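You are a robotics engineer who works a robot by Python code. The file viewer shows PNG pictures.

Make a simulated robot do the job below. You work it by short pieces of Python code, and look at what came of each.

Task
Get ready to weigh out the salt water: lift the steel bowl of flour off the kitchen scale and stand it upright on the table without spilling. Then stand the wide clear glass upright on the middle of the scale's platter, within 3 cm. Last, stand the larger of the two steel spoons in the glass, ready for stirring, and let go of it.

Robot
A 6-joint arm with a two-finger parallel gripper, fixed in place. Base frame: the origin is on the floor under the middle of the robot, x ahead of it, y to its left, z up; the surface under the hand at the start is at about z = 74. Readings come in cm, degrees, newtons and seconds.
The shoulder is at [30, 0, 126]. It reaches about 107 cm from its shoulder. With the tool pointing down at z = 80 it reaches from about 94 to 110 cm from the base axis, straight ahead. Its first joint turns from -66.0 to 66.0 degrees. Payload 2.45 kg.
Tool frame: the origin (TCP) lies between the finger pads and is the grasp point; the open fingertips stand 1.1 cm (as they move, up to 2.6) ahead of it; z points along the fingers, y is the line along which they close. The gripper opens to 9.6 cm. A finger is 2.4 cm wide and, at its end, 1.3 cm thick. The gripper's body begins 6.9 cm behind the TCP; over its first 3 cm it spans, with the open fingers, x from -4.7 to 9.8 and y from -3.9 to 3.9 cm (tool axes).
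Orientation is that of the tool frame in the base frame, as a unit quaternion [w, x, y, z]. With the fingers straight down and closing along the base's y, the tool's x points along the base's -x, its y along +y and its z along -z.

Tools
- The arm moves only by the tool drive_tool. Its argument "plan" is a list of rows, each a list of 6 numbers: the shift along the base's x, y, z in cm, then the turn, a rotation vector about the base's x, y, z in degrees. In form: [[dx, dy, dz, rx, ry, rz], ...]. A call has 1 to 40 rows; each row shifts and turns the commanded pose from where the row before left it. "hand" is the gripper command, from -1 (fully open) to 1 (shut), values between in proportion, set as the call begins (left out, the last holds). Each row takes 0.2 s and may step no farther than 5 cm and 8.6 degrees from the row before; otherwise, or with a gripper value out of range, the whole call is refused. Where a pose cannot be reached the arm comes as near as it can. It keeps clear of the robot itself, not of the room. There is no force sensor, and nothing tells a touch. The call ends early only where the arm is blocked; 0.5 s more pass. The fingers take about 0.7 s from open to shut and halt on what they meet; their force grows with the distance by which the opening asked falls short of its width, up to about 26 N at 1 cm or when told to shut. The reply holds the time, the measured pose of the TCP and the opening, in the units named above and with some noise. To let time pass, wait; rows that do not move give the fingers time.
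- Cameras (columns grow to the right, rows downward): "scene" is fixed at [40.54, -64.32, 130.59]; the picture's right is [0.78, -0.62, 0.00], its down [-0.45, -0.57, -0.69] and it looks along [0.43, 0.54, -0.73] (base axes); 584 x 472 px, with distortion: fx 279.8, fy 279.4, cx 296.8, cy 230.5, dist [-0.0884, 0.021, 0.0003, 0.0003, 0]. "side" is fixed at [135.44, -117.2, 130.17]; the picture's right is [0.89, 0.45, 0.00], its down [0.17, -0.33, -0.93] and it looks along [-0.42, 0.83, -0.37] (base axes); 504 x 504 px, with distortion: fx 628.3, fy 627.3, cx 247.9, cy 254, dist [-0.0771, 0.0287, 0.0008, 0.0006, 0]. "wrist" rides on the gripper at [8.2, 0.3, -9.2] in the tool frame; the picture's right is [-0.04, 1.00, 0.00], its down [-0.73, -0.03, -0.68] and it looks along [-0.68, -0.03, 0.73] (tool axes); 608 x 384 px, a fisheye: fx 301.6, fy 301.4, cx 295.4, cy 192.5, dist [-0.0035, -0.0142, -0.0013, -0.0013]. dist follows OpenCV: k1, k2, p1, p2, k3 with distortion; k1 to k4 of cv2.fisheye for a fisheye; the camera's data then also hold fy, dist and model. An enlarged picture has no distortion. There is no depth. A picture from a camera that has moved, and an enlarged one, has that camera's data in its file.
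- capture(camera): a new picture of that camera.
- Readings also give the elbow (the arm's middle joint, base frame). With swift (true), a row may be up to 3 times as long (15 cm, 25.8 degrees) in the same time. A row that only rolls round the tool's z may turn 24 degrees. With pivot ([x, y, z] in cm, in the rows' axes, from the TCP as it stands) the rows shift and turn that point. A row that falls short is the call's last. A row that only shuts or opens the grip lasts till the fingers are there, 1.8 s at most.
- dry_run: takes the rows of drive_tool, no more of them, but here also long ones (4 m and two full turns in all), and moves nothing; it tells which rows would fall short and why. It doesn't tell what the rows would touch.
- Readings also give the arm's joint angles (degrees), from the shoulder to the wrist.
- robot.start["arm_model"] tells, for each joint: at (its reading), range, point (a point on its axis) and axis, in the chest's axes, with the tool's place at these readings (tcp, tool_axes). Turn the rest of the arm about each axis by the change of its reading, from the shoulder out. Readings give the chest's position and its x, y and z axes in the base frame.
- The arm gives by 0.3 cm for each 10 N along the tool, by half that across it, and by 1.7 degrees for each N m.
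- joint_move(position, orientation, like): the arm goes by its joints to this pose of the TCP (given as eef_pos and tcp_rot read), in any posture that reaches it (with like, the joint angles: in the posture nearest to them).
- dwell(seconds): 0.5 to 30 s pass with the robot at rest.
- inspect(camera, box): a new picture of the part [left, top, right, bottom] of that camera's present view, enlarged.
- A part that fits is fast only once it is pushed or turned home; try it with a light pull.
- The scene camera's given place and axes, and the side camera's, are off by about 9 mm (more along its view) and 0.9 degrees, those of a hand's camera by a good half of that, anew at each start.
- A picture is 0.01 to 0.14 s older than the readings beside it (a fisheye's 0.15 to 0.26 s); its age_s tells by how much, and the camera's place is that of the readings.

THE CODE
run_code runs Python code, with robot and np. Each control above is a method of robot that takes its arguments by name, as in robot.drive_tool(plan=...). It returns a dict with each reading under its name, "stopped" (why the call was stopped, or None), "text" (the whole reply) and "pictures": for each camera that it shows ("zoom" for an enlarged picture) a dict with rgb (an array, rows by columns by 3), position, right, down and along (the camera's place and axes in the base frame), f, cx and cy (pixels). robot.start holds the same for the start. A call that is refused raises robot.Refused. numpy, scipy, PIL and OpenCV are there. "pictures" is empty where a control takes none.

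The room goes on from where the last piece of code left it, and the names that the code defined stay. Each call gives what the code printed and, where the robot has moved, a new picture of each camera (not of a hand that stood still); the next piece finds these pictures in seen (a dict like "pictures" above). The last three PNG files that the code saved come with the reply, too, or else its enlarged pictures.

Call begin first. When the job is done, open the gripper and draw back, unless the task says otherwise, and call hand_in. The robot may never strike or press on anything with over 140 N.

Request:
begin()

```text
The code runs in /workdir/runs/start0.
time_s: 0.0
eef_pos: [102.33, -1.89, 88.4]
tcp_rot: [-0.001, 0.0, 1.0, 0.0]
opening: 9.58
joint angles: [1.5, 45.6, 0.0, 69.5, 0.0, -115.0, -1.5]
elbow: [64.64, -0.79, 97.84]
chest position: [30.26, 0.01, 125.94]
chest axes: [[1.0, 0.0, -0.0021], [0.0, 1.0, -0.0001], [0.0021, 0.0001, 1.0]]
at 0 s; pictures: scene, wrist, side
```

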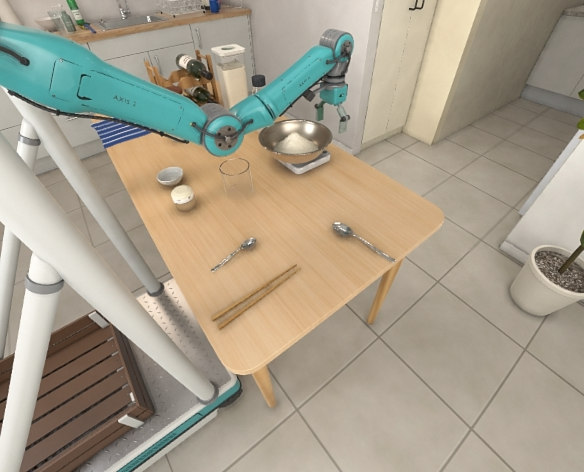

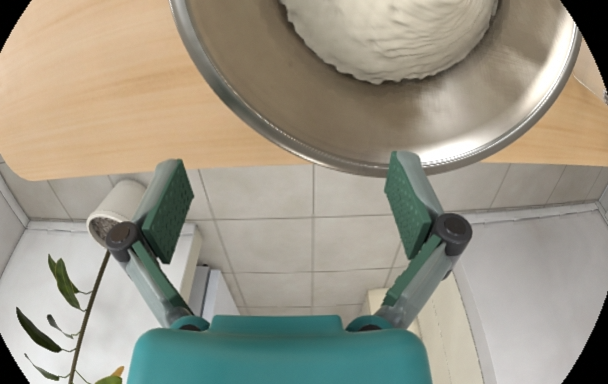

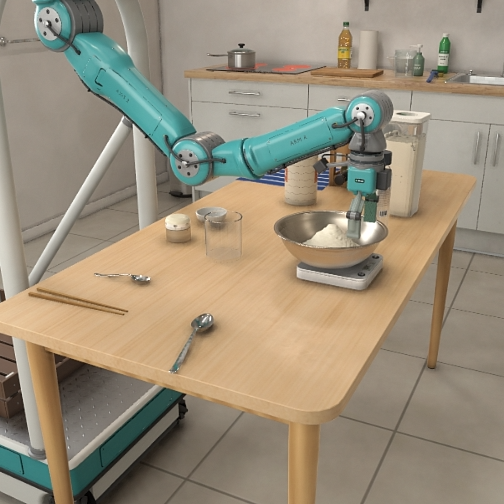

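```python
import json
print(robot.start.keys())
print(robot.start['arm_model'])
print(robot.start['text'])
for k,v in robot.start['pictures'].items():
    print(k,{a:b for a,b in v.items() if a!='rgb'})
from PIL import Image
z1=robot.inspect(camera='scene',box=[140,90,350,230])
z2=robot.inspect(camera='side',box=[150,160,420,320])
z3=robot.inspect(camera='scene',box=[190,190,420,340])
for z in (z1,z2,z3):
    p=z['pictures']['zoom'];print(p['rgb'].shape,{a:b for a,b in p.items() if a!='rgb'})
```

```text
dict_keys(['stopped', 'text', 'time_s', 'eef_pos', 'tcp_rot', 'opening', 'joint angles', 'elbow', 'chest position', 'chest axes', 'pictures', 'arm_model'])
{'at': [1.49, 45.57, 0.0, 69.48, 0.0, -114.99, -1.49], 'range': [[-64.0, 64.0], [-84.0, 124.0], [0.0, 0.0], [2.0, 147.0], [-164.0, 164.0], [-115.0, 115.0], [-172.0, 172.0]], 'point': [[-0.28, -0.01, 10.1], [-0.26, -0.01, 0.1], [9.29, -0.26, -9.23], [34.46, -0.91, -28.06], [47.63, -1.25, -26.4], [71.92, -1.89, -14.99], [71.94, -1.88, -21.99]], 'axis': [[0.0021, 0.0001, -1.0], [-0.026, -0.9997, -0.0001], [0.0, 0.0, 0.0], [-0.026, -0.9997, -0.0001], [0.9048, -0.0236, 0.4253], [-0.026, -0.9997, -0.0001], [0.0032, 0.0, -1.0]], 'slides': [False, False, False, False, False, False, False], 'tcp': [71.99, -1.88, -37.15], 'tool_axes': [[-1.0, 0.0, -0.0032], [0.0, 1.0, 0.0], [0.0032, 0.0, -1.0]]}
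time_s: 0.0
eef_pos: [102.33, -1.89, 88.4]
tcp_rot: [-0.001, 0.0, 1.0, 0.0]
opening: 9.58
joint angles: [1.5, 45.6, 0.0, 69.5, 0.0, -115.0, -1.5]
elbow: [64.64, -0.79, 97.84]
chest position: [30.26, 0.01, 125.94]
chest axes: [[1.0, 0.0, -0.0021], [0.0, 1.0, -0.0001], [0.0021, 0.0001, 1.0]]
scene {'position': array([ 40.54, -64.32, 130.59]), 'right': array([ 0.781 , -0.6245,  0.    ]), 'down': array([-0.4547, -0.5686, -0.6855]), 'along': array([ 0.4281,  0.5354, -0.7281]), 'f': 279.8, 'cx': 296.8, 'cy': 230.5, 'fy': 279.4, 'dist': array([-0.0884,  0.021 ,  0.0003,  0.0003,  0.    ]), 'model': 'radial', 'age_s': 0.104}
wrist {'position': array([94.29, -1.59, 97.64]), 'right': array([4.090e-02, 9.992e-01, 1.000e-04]), 'down': array([ 0.7335, -0.03  ,  0.679 ]), 'along': array([ 0.6784, -0.0276, -0.7341]), 'f': 301.6, 'cx': 295.4, 'cy': 192.5, 'fy': 301.4, 'dist': array([-0.0035, -0.0142, -0.0013, -0.0013]), 'model': 'fisheye', 'age_s': 0.238}
side {'position': array([ 135.44, -117.2 ,  130.17]), 'right': array([0.8934, 0.4493, 0.    ]), 'down': array([ 0.1661, -0.3302, -0.9292]), 'along': array([-0.4175,  0.8301, -0.3697]), 'f': 628.3, 'cx': 247.9, 'cy': 254.0, 'fy': 627.3, 'dist': array([-0.0771,  0.0287,  0.0008,  0.0006,  0.    ]), 'model': 'radial', 'age_s': 0.087}
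(475, 584, 3) {'position': array([ 40.54, -64.32, 130.59]), 'right': array([ 0.781 , -0.6245,  0.    ]), 'down': array([-0.4547, -0.5686, -0.6855]), 'along': array([ 0.4281,  0.5354, -0.7281]), 'f': 745.1, 'cx': 438.5, 'cy': 434.9, 'age_s': 0.104}
(504, 504, 3) {'position': array([ 135.44, -117.2 ,  130.17]), 'right': array([0.8934, 0.4493, 0.    ]), 'down': array([ 0.1661, -0.3302, -0.9292]), 'along': array([-0.4175,  0.8301, -0.3697]), 'f': 1165.7, 'cx': 182.3, 'cy': 278.2, 'age_s': 0.087}
(475, 584, 3) {'position': array([ 40.54, -64.32, 130.59]), 'right': array([ 0.781 , -0.6245,  0.    ]), 'down': array([-0.4547, -0.5686, -0.6855]), 'along': array([ 0.4281,  0.5354, -0.7281]), 'f': 690.9, 'cx': 270.6, 'cy': 149.1, 'age_s': 0.104}
at 0 s; pictures: 002_zoom.png, 003_zoom.png, 004_zoom.png
```

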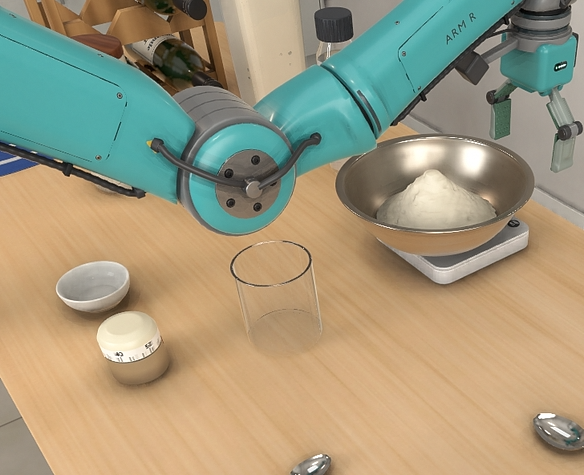

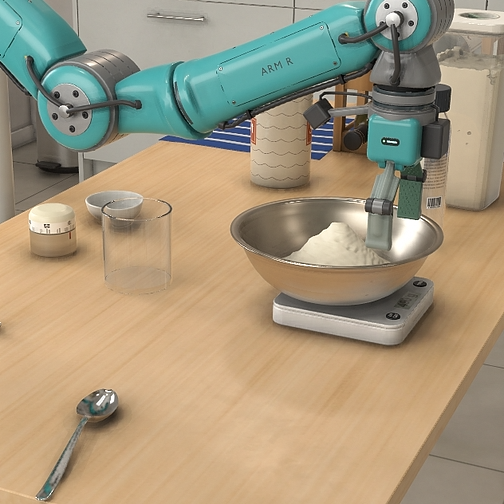

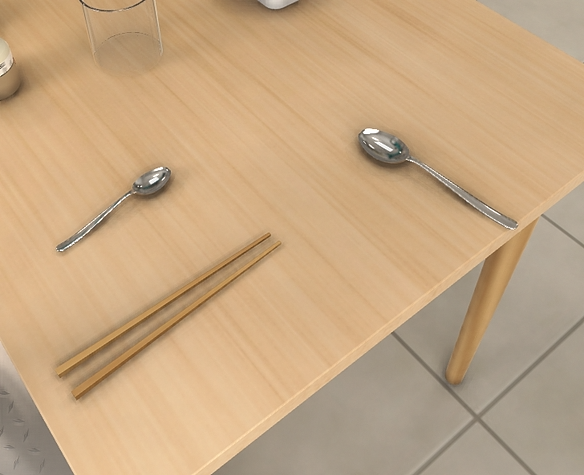

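```python
import cv2, numpy as np
from scipy.spatial.transform import Rotation as Rot
from scipy.optimize import least_squares
np.set_printoptions(precision=2,suppress=True,linewidth=150)
def camR(p): return np.array([p['right'],p['down'],p['along']],float)
def ray(p,u,v):
    f=p['f'];fy=p.get('fy',f)
    K=np.array([[f,0,p['cx']],[0,fy,p['cy']],[0,0,1.]])
    pt=np.array([[[u,v]]],float)
    if p.get('model')=='fisheye':
        xd=(u-p['cx'])/f; yd=(v-p['cy'])/fy; rd=np.hypot(xd,yd); k=p['dist']; th=rd
        for _ in range(30):
            th=rd/(1+k[0]*th**2+k[1]*th**4+k[2]*th**6+k[3]*th**8)
        d=np.array([np.sin(th)*xd/max(rd,1e-9),np.sin(th)*yd/max(rd,1e-9),np.cos(th)])
    elif 'dist' in p and p['dist'] is not None:
        x,y=cv2.undistortPoints(pt,K,np.array(p['dist'],float))[0,0]; d=np.array([x,y,1.])
    else:
        d=np.array([(u-p['cx'])/f,(v-p['cy'])/fy,1.])
    d=camR(p).T@d
    return np.array(p['position'],float),d/np.linalg.norm(d)
def proj(p,X):
    X=np.atleast_2d(np.array(X,float))
    c=(X-p['position'])@camR(p).T
    f=p['f'];fy=p.get('fy',f)
    if p.get('model')=='fisheye':
        r=np.hypot(c[:,0],c[:,1]); th=np.arctan2(r,c[:,2]);k=p['dist']
        td=th*(1+k[0]*th**2+k[1]*th**4+k[2]*th**6+k[3]*th**8)
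        x=td*c[:,0]/np.maximum(r,1e-9);y=td*c[:,1]/np.maximum(r,1e-9)
    else:
        x=c[:,0]/c[:,2];y=c[:,1]/c[:,2]
        if 'dist' in p and p['dist'] is not None:
            k1,k2,p1,p2,k3=p['dist'];r2=x*x+y*y;s=1+k1*r2+k2*r2**2+k3*r2**3
            x,y=x*s+2*p1*x*y+p2*(r2+2*x*x),y*s+p1*(r2+2*y*y)+2*p2*x*y
    return np.stack([f*x+p['cx'],fy*y+p['cy']],1)
def onz(p,u,v,z):
    o,d=ray(p,u,v);return o+d*(z-o[2])/d[2]
def tri(*obs):
    A=np.zeros((3,3));b=np.zeros(3);rs=[]
    for p,u,v in obs:
        o,d=ray(p,u,v);M=np.eye(3)-np.outer(d,d);A+=M;b+=M@o;rs.append((o,M))
    X=np.linalg.solve(A,b)
    return X,[float(round(np.linalg.norm(M@(X-o)),2)) for o,M in rs]
def zoom(cam,box):
    return robot.inspect(camera=cam,box=box)['pictures']['zoom']
def save(p,name,pts=None,scale=1):
    im=p['rgb'].copy()
    if scale!=1: im=cv2.resize(im,None,fx=scale,fy=scale,interpolation=cv2.INTER_CUBIC)
    if pts is not None:
        for u,v in proj(p,pts):
            if np.isfinite(u) and abs(u)<1e4 and abs(v)<1e4: cv2.circle(im,(int(round((u+.5)*scale-.5)),int(round((v+.5)*scale-.5))),1,(255,0,0),-1)
    Image.fromarray(im).save(name)
Z1,Z2,Z3=[z['pictures']['zoom'] for z in (z1,z2,z3)]
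A1=zoom('scene',[250,105,350,185]);A2=zoom('side',[265,190,400,310]);A3=zoom('side',[160,190,260,275])
```

```text
at 0 s; pictures: 005_zoom.png, 006_zoom.png, 007_zoom.png
```

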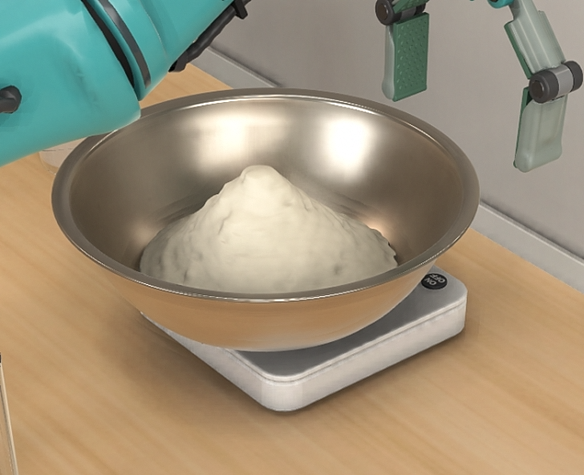

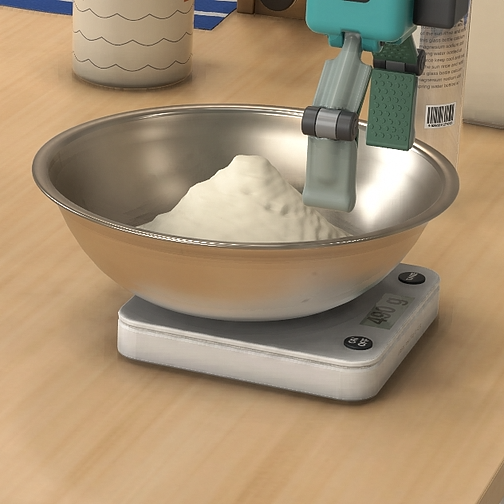

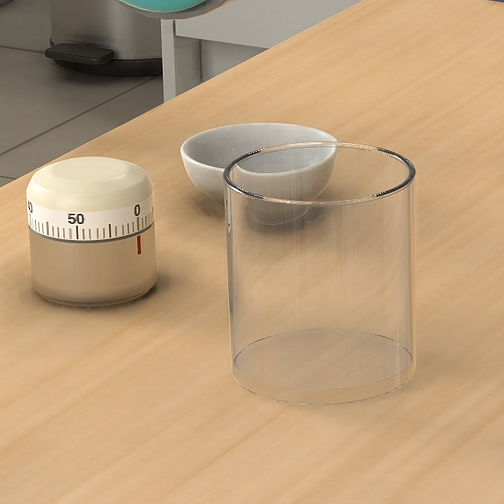

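```python
def circ(c,r,n=80):
    t=np.linspace(0,2*np.pi,n,endpoint=False);return np.stack([c[0]+r*np.cos(t),c[1]+r*np.sin(t),c[2]+0*t],1)
def fitc(obs,x0,z=None):
    def res(x):
        out=[]
        zz=x[2] if z is None else z
        for p,pts in obs:
            for u,v in pts:
                X=onz(p,u,v,zz);out.append(np.hypot(X[0]-x[0],X[1]-x[1])-x[3])
        if z is not None: out.append(x[2]-z)
        return out
    s=least_squares(res,x0);return s.x,np.round(s.fun,2)
W0=robot.start['pictures']['wrist']
oA1=(A1,[(52,200),(479,195),(270,89),(265,302),(160,103),(400,109),(400,274),(130,277)])
oA2=(A2,[(32,172),(459,185),(245,104),(250,248),(120,116),(120,229),(380,235)])
oW=(W0,[(169,0),(190,62),(235,118),(290,156),(350,174),(440,173),(500,148),(550,104),(580,45)])
print(fitc([oA1,oA2],[93,3,85,12]))
print(fitc([oA1,oA2,oW],[93,3,85,12]))
print('fingers',tri((A1,538,166),(A2,329,208)),tri((A1,408,97),(A2,391,149)))
print('flour top',tri((A1,260,168),(A2,248,157)))
print('onoff',tri((A1,434,281),(A2,358,343)))
print('glass rim',fitc([(A3,[(224,178),(415,171),(320,143),(320,204)]),(Z1,[(231,267),(312,259),(271,241),(272,286)])],[70,0,84,4]))
print('glass bot',fitc([(A3,[(232,372),(415,367),(322,404)]),(Z1,[(249,338),(324,328),(288,354)])],[70,0,74,4]))
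print('spoon tip',tri((Z3,361,132),(Z2,110,390)),'end',tri((Z3,516,226),(Z2,42,497)))
S=robot.start['pictures']
print('table corner',onz(S['scene'],443,215,74),onz(S['side'],330,410,74))
for n,(u,v) in dict(smallbowl=(93,300),timer=(137,372)).items(): print(n,onz(Z1,u,v,74))
for n,(u,v) in dict(can=(281,180),bottle=(432,220),box=(470,200)).items(): print(n,onz(Z2,u,v,74))
```

```text
(array([93.71,  3.06, 85.77, 12.14]), array([-0.03,  0.15, -0.7 ,  0.79, -0.67, -0.11,  0.38,  0.48, -0.87,  0.79,  1.08, -0.26, -0.26, -0.75, -0.02]))
(array([93.31,  3.75, 85.43, 11.77]), array([-0.37,  1.28,  0.15,  0.92, -0.3 ,  1.11,  0.99,  0.24, -0.59,  1.4 ,  1.74,  0.02,  0.27, -0.55,  0.4 , -1.24, -0.83, -0.55, -0.33, -0.36,
       -0.42, -0.71, -1.01, -1.27]))
fingers (array([103.18,  -8.98,  88.79]), [0.38, 0.38]) (array([103.29,   1.68,  88.72]), [0.38, 0.38])
flour top (array([94.31,  4.19, 86.16]), [0.32, 0.32])
onoff (array([103.16,  -1.77,  78.47]), [0.42, 0.42])
glass rim (array([69.34,  0.26, 85.52,  4.33]), array([-0.79,  0.72,  0.5 , -0.31,  0.04,  0.  , -0.97,  0.8 ]))
glass bot (array([69.66,  0.59, 76.06,  4.45]), array([-0.59,  0.1 , -0.39,  0.09,  0.06,  0.74]))
spoon tip (array([ 82.21, -28.15,  76.54]), [0.57, 0.57]) end (array([ 85.95, -46.57,  75.57]), [0.71, 0.71])
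table corner [112.14 -45.13  74.  ] [111.31 -41.94  74.  ]
smallbowl [54.43 22.62 74.  ]
timer [53.24  6.27 74.  ]
can [66.85 55.49 74.  ]
bottle [94.71 46.6  74.  ]
box [97.4  58.81 74.  ]
at 0 s; pictures: none, as the robot has not moved
```

```python
AM=robot.start['arm_model']
CH=np.array(robot.start['chest position']);CA=np.array(robot.start['chest axes']).T
def q2R(q): return Rot.from_quat([q[1],q[2],q[3],q[0]]).as_matrix()
def R2q(R):
    q=Rot.from_matrix(R).as_quat();return [q[3],q[0],q[1],q[2]]
IDX=[0,1,3,4,5,6]
def fk(q):
    R=np.eye(3);t=np.zeros(3);pts=[]
    for i in range(7):
        p=np.array(AM['point'][i]);pts.append(CH+CA@(R@p+t))
        if i==2: continue
        a=np.array(AM['axis'][i]);a=a/np.linalg.norm(a)
        Ri=Rot.from_rotvec(a*np.radians(q[i]-AM['at'][i])).as_matrix()
        t=R@(p-Ri@p)+t;R=R@Ri
    return CH+CA@(R@np.array(AM['tcp'])+t), CA@R@np.array(AM['tool_axes']).T, np.array(pts)
LO=np.array([r[0] for r in AM['range']])[IDX];HI=np.array([r[1] for r in AM['range']])[IDX]
def ik(P,R,q0):
    def full(x):
        q=np.zeros(7);q[IDX]=x;return q
    def res(x):
        p,r,_=fk(full(x));return np.r_[p-P,20*Rot.from_matrix(r@R.T).as_rotvec()]
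    s=least_squares(res,np.clip(np.array(q0)[IDX],LO+1e-3,HI-1e-3),bounds=(LO,HI))
    return full(s.x),np.linalg.norm(s.fun)
print(fk(robot.start['joint angles']))
def Rtool(pitch,az=0,roll=0):
    # pitch: degrees below horizontal; az: heading; roll about tool z (0: camera on the under side)
    R0=np.array([[-1,0,0],[0,1,0],[0,0,-1.]])
    return Rot.from_euler('z',az,degrees=True).as_matrix()@Rot.from_euler('y',-(90-pitch),degrees=True).as_matrix()@R0@Rot.from_euler('z',roll,degrees=True).as_matrix()
print(Rtool(45))
B1=zoom('side',[140,110,260,230]);B2=zoom('scene',[145,100,265,220]);B3=zoom('side',[250,90,480,250])
```

```text
(array([102.19,  -1.89,  88.69]), array([[-1.,  0.,  0.],
       [-0.,  1., -0.],
       [-0., -0., -1.]]), array([[ 30.  ,   0.  , 136.04],
       [ 30.  ,   0.  , 126.04],
       [ 39.54,  -0.25, 116.7 ],
       [ 64.68,  -0.91,  97.83],
       [ 77.85,  -1.25,  99.47],
       [102.15,  -1.89, 110.85],
       [102.16,  -1.89, 103.85]]))
[[-0.71  0.    0.71]
 [ 0.    1.    0.  ]
 [-0.71  0.   -0.71]]
at 0 s; pictures: 008_zoom.png, 009_zoom.png, 010_zoom.png
```

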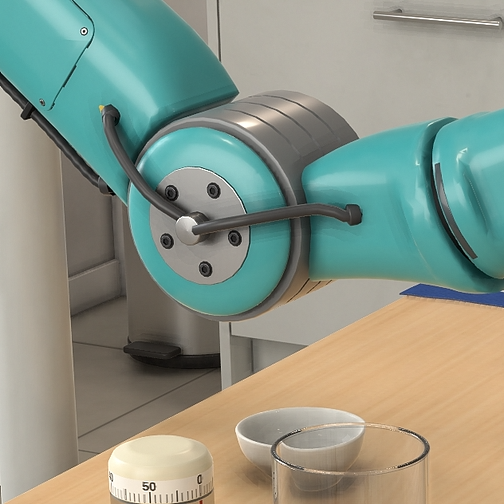

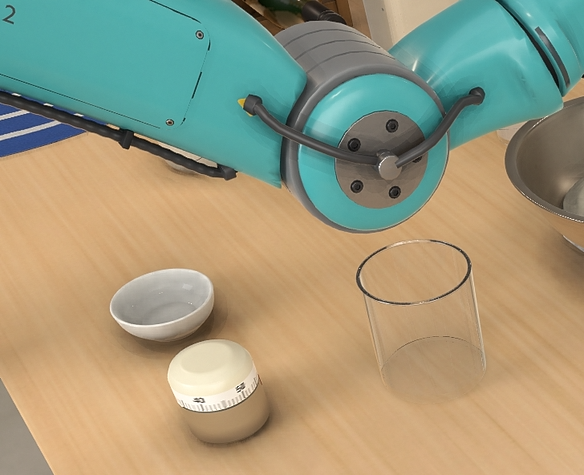

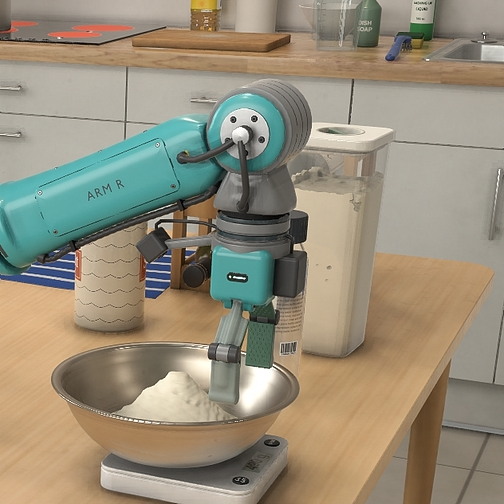

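```python
print('timer top',tri((B1,160,450),(B2,210,360)))
print('elbow hub',tri((B1,188,228),(B2,389,166)))
print('wrist hub', ray(B3,240,134))
print(B1['f'],B2['f'])
print('smallbowl',fitc([(B1,[(236,433),(365,424),(300,408)]),(B2,[(110,309),(214,293),(165,269),(160,326)])],[55,18,78,4]))
for n,(u,v) in dict(t1=(0,378),t2=(55,474)).items(): print(n,onz(B2,u,v,74),onz(B2,u,v,75.5))
```

```text
timer top (array([54.01,  5.73, 81.22]), [0.5, 0.5])
elbow hub (array([65.31, -7.78, 98.75]), [0.38, 0.38])
wrist hub (array([ 135.44, -117.2 ,  130.17]), array([-0.28,  0.95, -0.16]))
2612.3 1053.1
smallbowl (array([55.15, 19.5 , 78.94,  4.41]), array([-0.97,  0.59,  0.77,  0.14, -0.13, -1.13,  0.72]))
t1 [40.94 23.74 74.  ] [40.93 21.41 75.5 ]
t2 [40.85  9.09 74.  ] [40.84  7.15 75.5 ]
at 0 s; pictures: none, as the robot has not moved
```

```python
from scipy.spatial.transform import Slerp
ST={'r':robot.start}
def cur():
    r=ST['r'];return np.array(r['eef_pos']),q2R(r['tcp_rot']),np.array(r['joint angles'])
def cyl(c,r,z0,z1,n=24,cap=True):
    out=[circ([c[0],c[1],z],r,n) for z in np.linspace(z0,z1,5)]
    if cap: out+= [circ([c[0],c[1],z1],r*.5,n)]
    return np.vstack(out)
OBS={'timer':cyl((53.5,6.5),3.3,74,80.7),'sbowl':cyl((54.5,20.5),4.8,74,78.5),'glass':cyl((69,1.5),4.6,74,85),
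     'bowl':np.vstack([cyl((93.2,4.2),12.3,83,85.2,48),cyl((93.5,5),2,80,85.5)]),'scale':cyl((95,4),10,74,77.5),
     'can':cyl((67,52),6,74,92),'bottle':cyl((95,36),4.5,74,100),'box':cyl((97,55),8,74,104)}
def segd(X,a,b):
    t=np.clip((X-a)@(b-a)/((b-a)@(b-a)),0,1);return np.linalg.norm(X-a-t[:,None]*(b-a),axis=1)
gx,gy=np.meshgrid(np.arange(41,112,2.),np.arange(-48,70,2.));TAB=np.stack([gx.ravel(),gy.ravel(),74+0*gx.ravel()],1)
def boxd(L,lo,hi):
    lo=np.array(lo);hi=np.array(hi);d=np.maximum(lo-L,L-hi);return np.linalg.norm(np.maximum(d,0),axis=1)+np.minimum(d.max(1),0)
def clear(q,skip=()):
    P,R,pts=fk(q);out={}
    az=np.radians(-q[0]);lat=np.array([-np.sin(az),np.cos(az),0])
    for n,X in list(OBS.items())+[('table',TAB)]:
        if n in skip: continue
        D=X-pts[3];l=D@lat;rr=np.linalg.norm(D-l[:,None]*lat,axis=1)
        a=np.abs(l)-7.0;b=rr-5.9
        d={'elbow':(np.hypot(np.maximum(a,0),np.maximum(b,0))+np.minimum(np.maximum(a,b),0)).min(),
           'upper':(segd(X,pts[1],pts[3]+(pts[1]-pts[3])*.15)-7.5).min(),
           'fore':min((segd(X,pts[3],pts[4])-5.3).min(),(segd(X,pts[4],pts[5])-6).min())}
        L=(X-P)@R
        d['hand']=min(boxd(L,[-5,-4.2,-22],[5,4.2,-6.9]).min(),boxd(L,[0,-2.5,-14],[10.5,2.5,-6.9]).min())
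        for k,v in d.items(): out[(k,n)]=v
    return out
def mkrows(wps,step=3.0,ang=6.0,start=None):
    P,R,_=cur() if start is None else start
    rows=[];poses=[]
    for P2,R2 in wps:
        P2=np.array(P2,float);rv=Rot.from_matrix(R2@R.T).as_rotvec()
        n=max(1,int(np.ceil(max(np.linalg.norm(P2-P)/step,np.degrees(np.linalg.norm(rv))/ang))))
        for i in range(n):
            rows.append(list((P2-P)/n)+list(np.degrees(rv)/n))
            poses.append((P+(P2-P)*(i+1)/n,Rot.from_rotvec(rv*(i+1)/n).as_matrix()@R))
        P,R=P2,R2
    return rows,poses
def check(wps,skip=(),start=None,verbose=True,**kw):
    rows,poses=mkrows(wps,start=start,**kw);q=(cur() if start is None else start)[2];worst={};me=0;mj=0
    for P,R in poses:
        q2,e=ik(P,R,q);mj=max(mj,np.abs(q2-q).max());q=q2;me=max(me,e)
        for k,v in clear(q,skip).items(): worst[k]=min(worst.get(k,99),v)
    w=sorted(worst.items(),key=lambda kv:kv[1])[:4]
    if verbose: print('rows',len(rows),'ikerr %.2f'%me,'maxjstep %.1f'%mj,'q',q,'elbow',fk(q)[2][3],[(k,round(float(v),1)) for k,v in w])
    return me,w[0][1],q
CMD={}
def go(wps,hand=None,step=3.0,ang=6.0,skip=(),minclear=0.8,fromcmd=True):
    P,R,q=cur()
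    st=(CMD['P'],CMD['R'],q) if (fromcmd and CMD) else (P,R,q)
    e,c,_=check(wps,skip,start=st,step=step,ang=ang)
    assert e<0.4 and c>minclear,'check failed'
    rows,poses=mkrows(wps,step,ang,start=st)
    for i in range(0,len(rows),40):
        kw={} if hand is None else {'hand':hand}
        r=robot.drive_tool(plan=[[float(x) for x in row] for row in rows[i:i+40]],**kw);ST['r']=r
        if r['stopped']:
            print('STOPPED',r['text']);CMD.clear();return r
    CMD['P'],CMD['R']=poses[-1]
    P,R,q=cur()
    print('at',P,'err',P-CMD['P'],np.degrees(Rot.from_matrix(R@CMD['R'].T).as_rotvec()),'open',r['opening'],'q',q)
    return r
wps=[((102,-2,94),Rtool(78)),((100,-2,106),Rtool(55)),((100,-2,106),Rtool(55,0,85)),((100,-2,106),Rtool(55,0,168))]
print(check(wps))
print(robot.dry_run(plan=[[float(x) for x in r] for r in mkrows(wps,step=5,ang=8.5)[0]])['text'])
```

```text
rows 37 ikerr 0.00 maxjstep 5.9 q [   2.     39.24    0.    105.81    1.23 -110.06  166.78] elbow [61.33 -1.1  94.15] [(('elbow', 'glass'), 3.7), (('fore', 'glass'), 4.5), (('elbow', 'timer'), 8.4), (('upper', 'glass'), 8.6)]
(np.float64(4.6095088486409036e-09), np.float64(3.72631815096503), array([   2.  ,   39.24,    0.  ,  105.81,    1.23, -110.06,  166.78]))
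every row is in reach
at 0 s; pictures: scene, wrist, side
```

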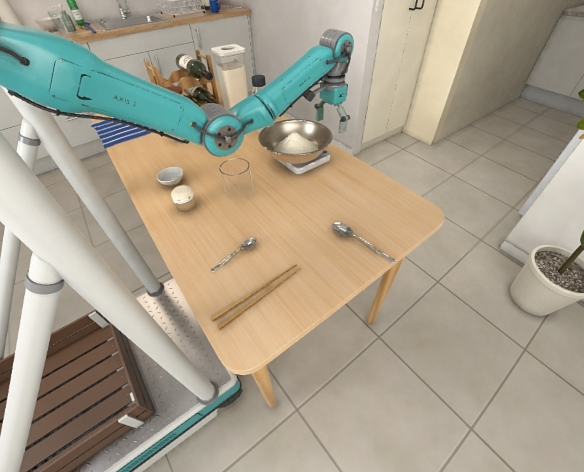

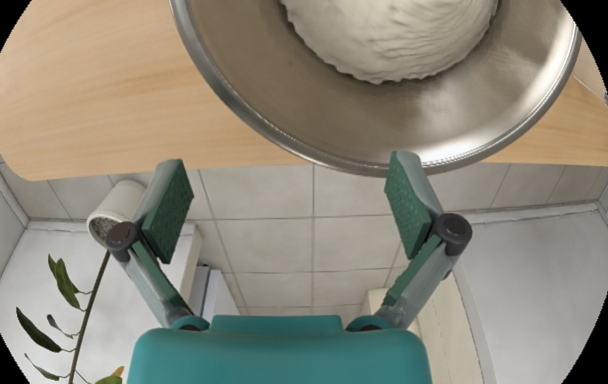

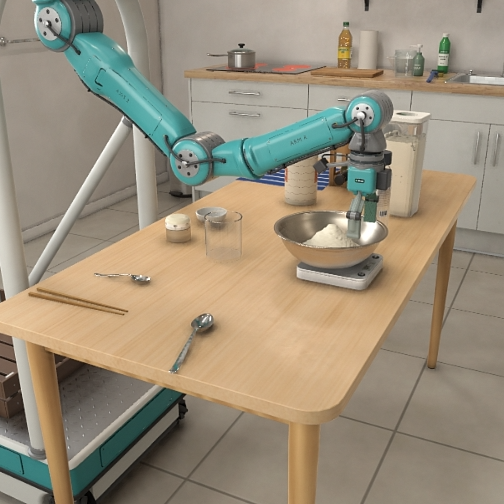

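```python
VIEWS=[]
def snap(tag):
    robot.dwell(seconds=0.6)
    r=robot.capture(camera='wrist');ST['r']=r if 'eef_pos' in r else ST['r']
    p=r['pictures']['wrist'];P,R,q=cur()
    VIEWS.append(dict(tag=tag,p=p,P=P,R=R,q=q));return p
wps=[((103,-2,94),Rtool(78)),((102,-2,106),Rtool(55)),((102,-2,106),Rtool(55,0,85)),((102,-2,106),Rtool(55,0,168))]
r=go(wps)
p=snap('v1');save(p,'a.png',scale=2)
print(r.keys())
```

```text
rows 37 ikerr 0.00 maxjstep 5.9 q [   1.94   40.95    0.    102.04    1.17 -108.01  166.78] elbow [62.27 -1.09 95.11] [(('elbow', 'glass'), 4.4), (('fore', 'glass'), 5.2), (('upper', 'glass'), 8.9), (('fore', 'bowl'), 9.2)]
at [101.94  -1.93 105.86] err [-0.06  0.07 -0.14] [-0.22 -0.02  0.09] open 9.58 q [   1.9   40.9    0.   102.6    1.  -108.3  166.6]
dict_keys(['stopped', 'text', 'time_s', 'eef_pos', 'tcp_rot', 'opening', 'joint angles', 'elbow', "joints allow a turn about the tool's z of", 'chest position', 'chest axes', 'pictures'])
at 9 s; pictures: scene, wrist, side, a.png
```

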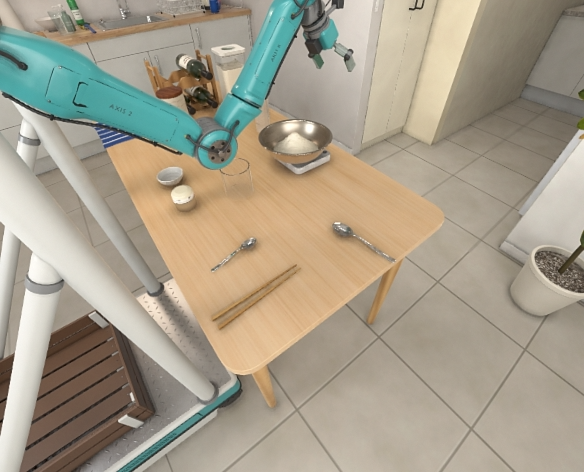

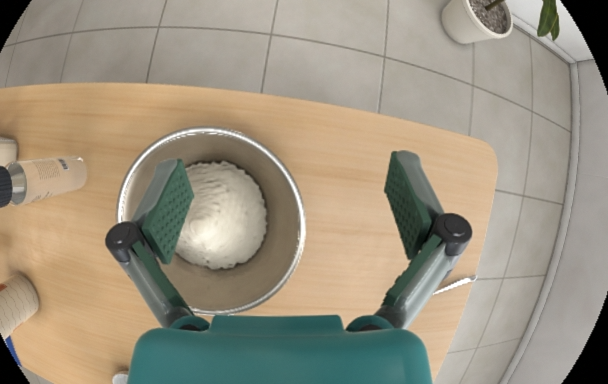

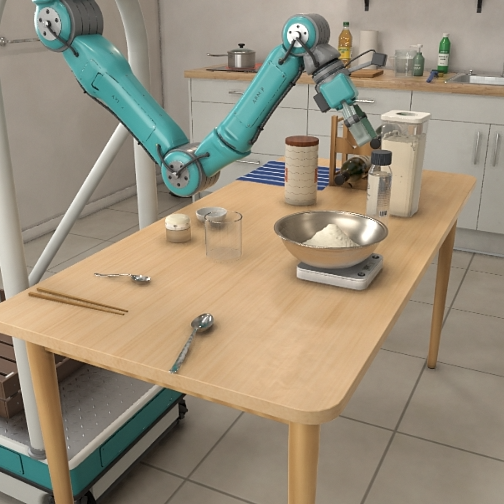

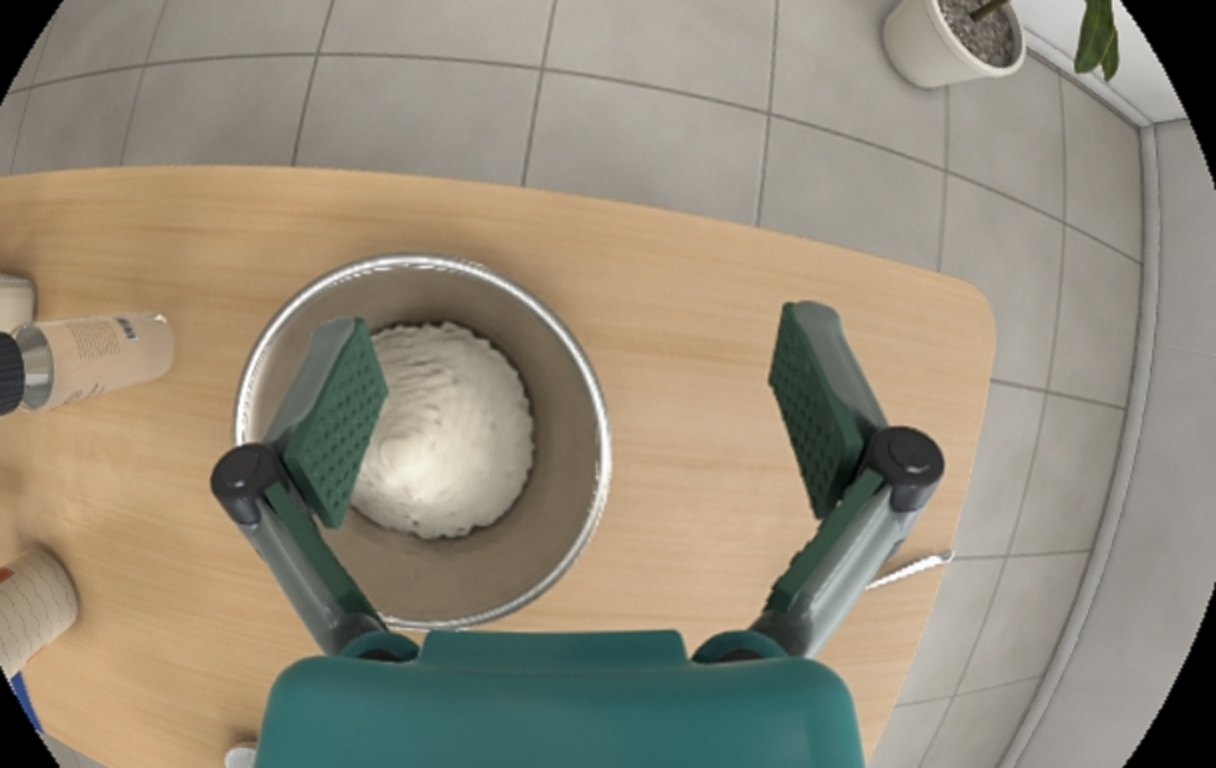

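```python
def zat(cam,X,half):
    u,v=proj(robot.start['pictures'][cam],X)[0]
    W,H=(584,472) if cam=='scene' else (504,504)
    l=int(np.clip(u-half,0,W-2*half));t=int(np.clip(v-half,0,H-2*half))
    return zoom(cam,[l,t,l+2*half,t+2*half])
def hubs():
    P,R,q=cur();pts=fk(q)[2]
    VIEWS[-1]['zs']={c:zat(c,P-R[:,2]*3,45) for c in ('scene','side')}
hubs()
go([((104,12,100),Rtool(70,9,168))]);p=snap('v2');hubs();save(p,'a.png',scale=2)
go([((102,-6,97),Rtool(76,-5,168))]);p=snap('v3');hubs();save(p,'b.png',scale=2)
go([((96,-28,95),Rtool(72,-22,168))]);p=snap('v4');hubs();save(p,'c.png',scale=2)
```

```text
rows 6 ikerr 0.00 maxjstep 3.6 q [  -9.23   45.99    0.     84.95   -0.08 -110.94  168.19] elbow [64.43  5.59 98.06] [(('elbow', 'glass'), 4.7), (('fore', 'glass'), 5.3), (('upper', 'glass'), 9.0), (('elbow', 'timer'), 9.9)]
at [103.94  11.93 100.14] err [-0.06 -0.07  0.14] [ 0.06 -0.04  0.08] open 9.58 q [  -9.1   46.1    0.    85.6    0.  -111.6  168.1]
rows 7 ikerr 0.12 maxjstep 2.0 q [   4.75   43.6     0.     85.65   -0.06 -115.    168.22] elbow [63.57 -2.79 96.63] [(('elbow', 'glass'), 5.7), (('fore', 'glass'), 6.5), (('upper', 'glass'), 9.7), (('fore', 'bowl'), 11.5)]
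at [102.25  -3.45  97.46] err [0.25 2.55 0.46] [ 0.04 -0.82  2.03] open 9.58 q [   2.8   43.7    0.    86.8    0.1 -115.4  168.3]
rows 8 ikerr 0.09 maxjstep 4.2 q [  23.1    39.7     0.     89.34    0.37 -111.04  167.09] elbow [ 59.07 -12.4   94.41] [(('elbow', 'glass'), 4.3), (('fore', 'glass'), 6.4), (('upper', 'glass'), 9.8), (('elbow', 'timer'), 11.0)]
at [ 96.45 -25.58  95.3 ] err [0.45 2.42 0.3 ] [-0.2  -1.1   2.01] open 9.58 q [  21.2   38.7    0.    92.     0.5 -111.5  167.1]
at 16 s; pictures: scene, wrist, side, a.png, b.png, c.png
```

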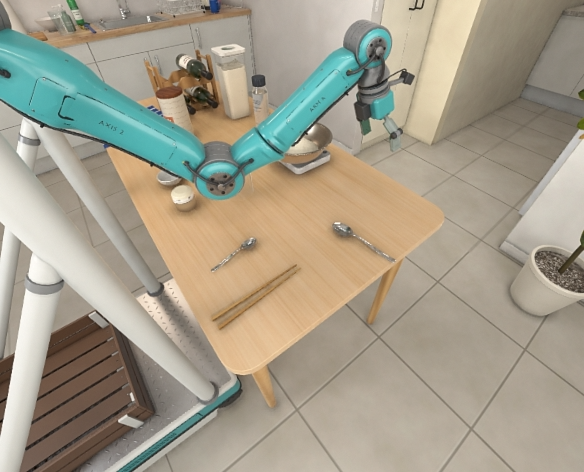

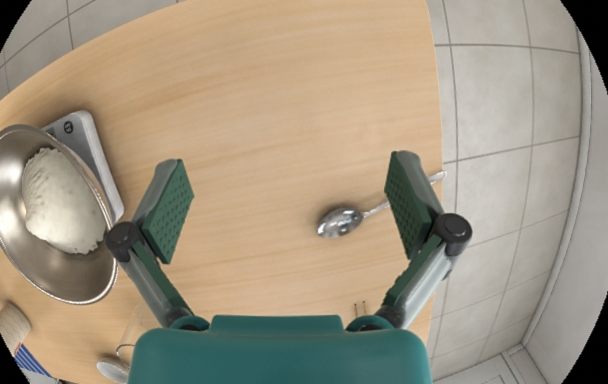

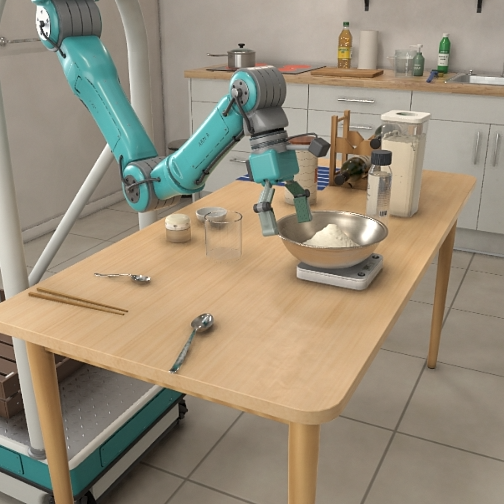

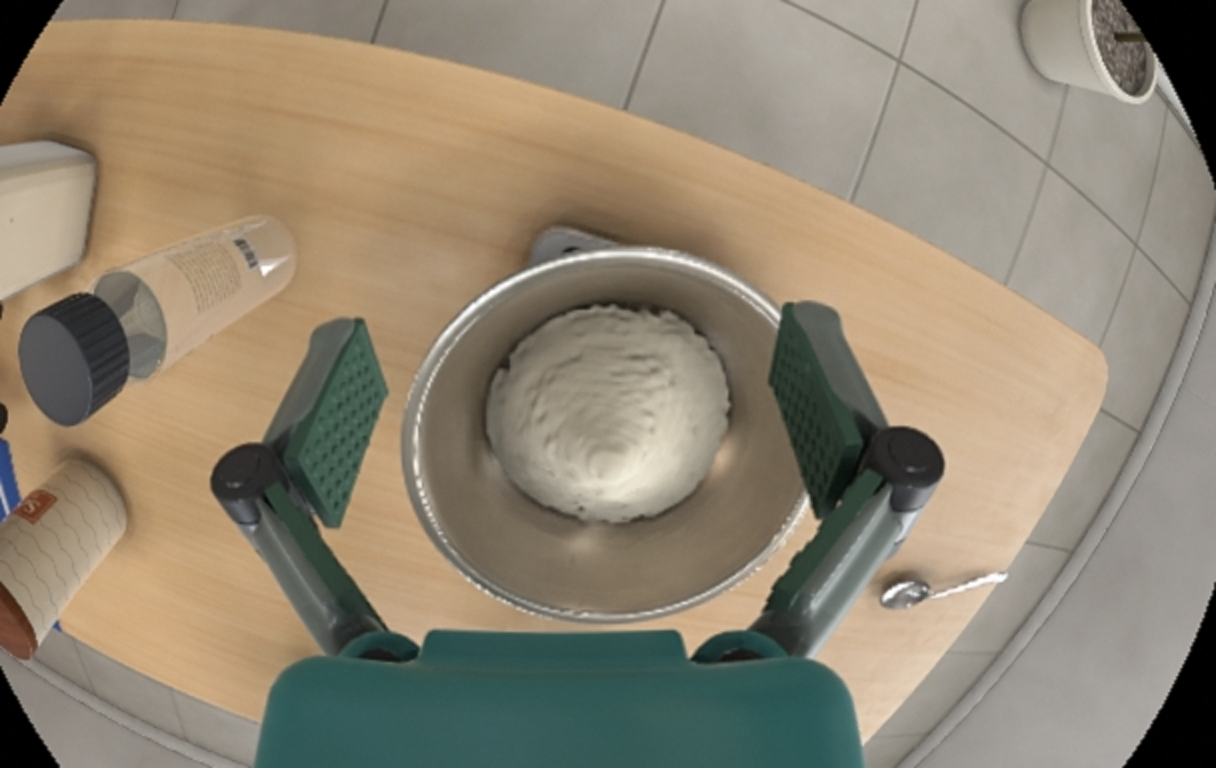

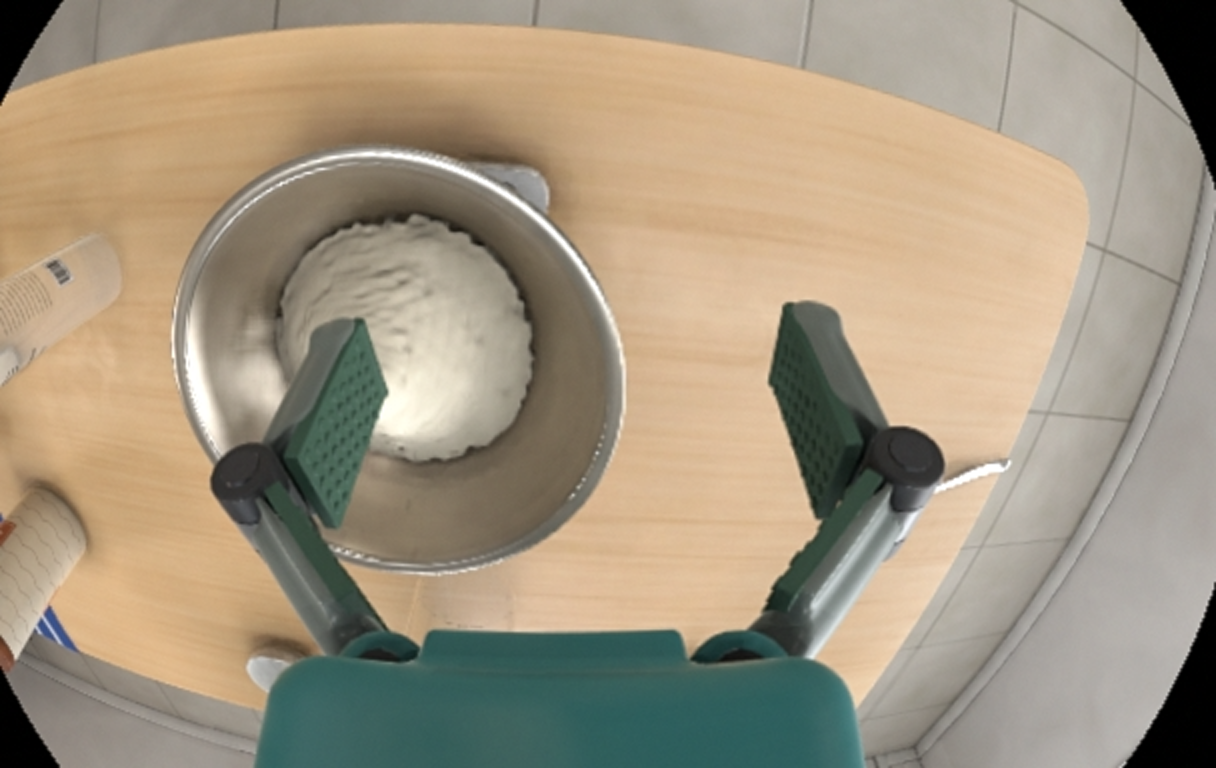

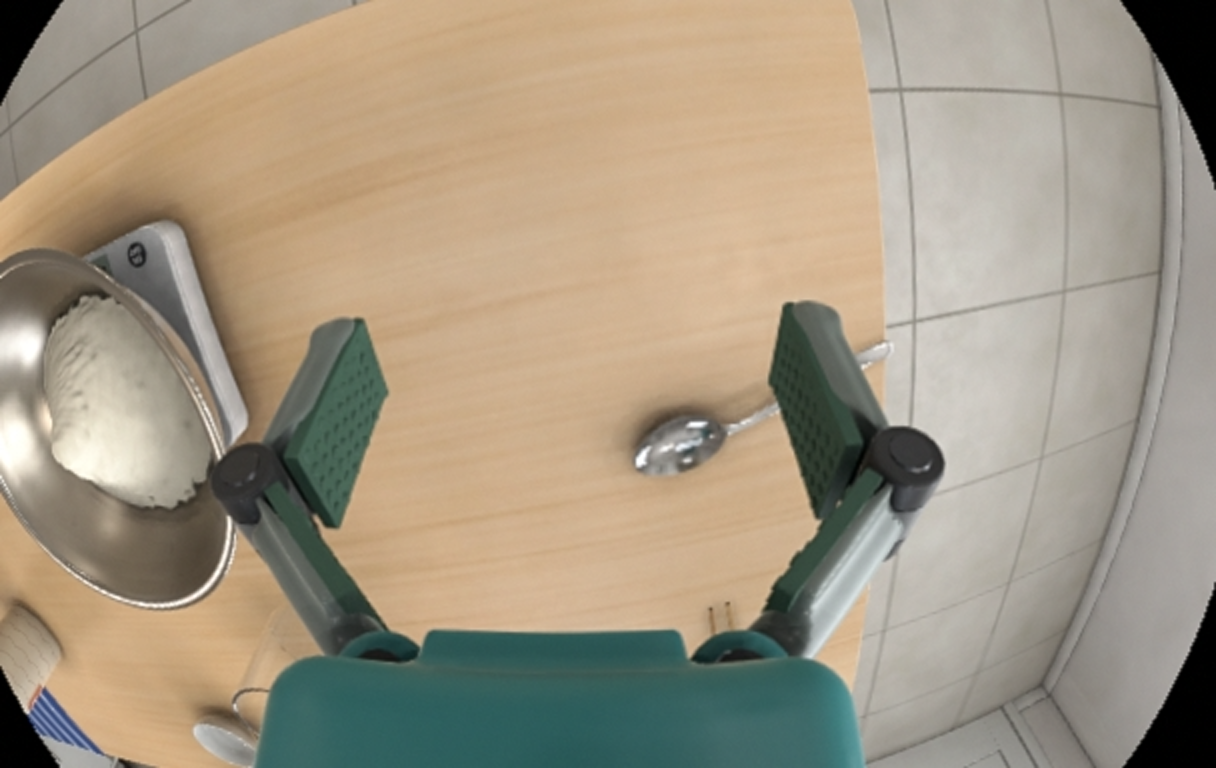

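```python
CMD.clear()
LO[4]=-113.5
_go=go
def go(wps,**kw):
    r=_go(wps,**kw);P,R,q=cur()
    if CMD and (np.linalg.norm(P-CMD['P'])>1.0):
        print('!! off the command',r['text']);CMD.clear()
    return r
def tips(P,R,op=9.58,zt=1.1):
    return np.array([P+R@np.array([sx*1.2,sy*op/2,zt]) for sy in(-1,1) for sx in(1,-1)])
for c in ('scene','side'):
    ims=[]
    for V in VIEWS:
        p=V['zs'][c];im=p['rgb'].copy()
        for i,(u,v) in enumerate(proj(p,tips(V['P'],V['R']))):
            cv2.circle(im,(int(u),int(v)),2,(255,0,0),-1);cv2.putText(im,str(i),(int(u)+3,int(v)+10),0,.4,(255,0,0))
        ims.append(im);print(im.shape)
    Image.fromarray(np.vstack([np.hstack(ims[:2]),np.hstack(ims[2:])])).save(c+'.png')
C1=zoom('side',[90,270,230,390]);save(C1,'c.png',scale=2)
print(proj(VIEWS[0]['p'],tips(VIEWS[0]['P'],VIEWS[0]['R']))*2+.5)
```

```text
(475, 584, 3)
(475, 584, 3)
(475, 584, 3)
(475, 584, 3)
(504, 504, 3)
(504, 504, 3)
(504, 504, 3)
(504, 504, 3)
[[364.32 307.27]
 [390.86 387.21]
 [806.1  292.49]
 [787.85 375.65]]
at 16 s; pictures: scene.png, side.png, c.png
```

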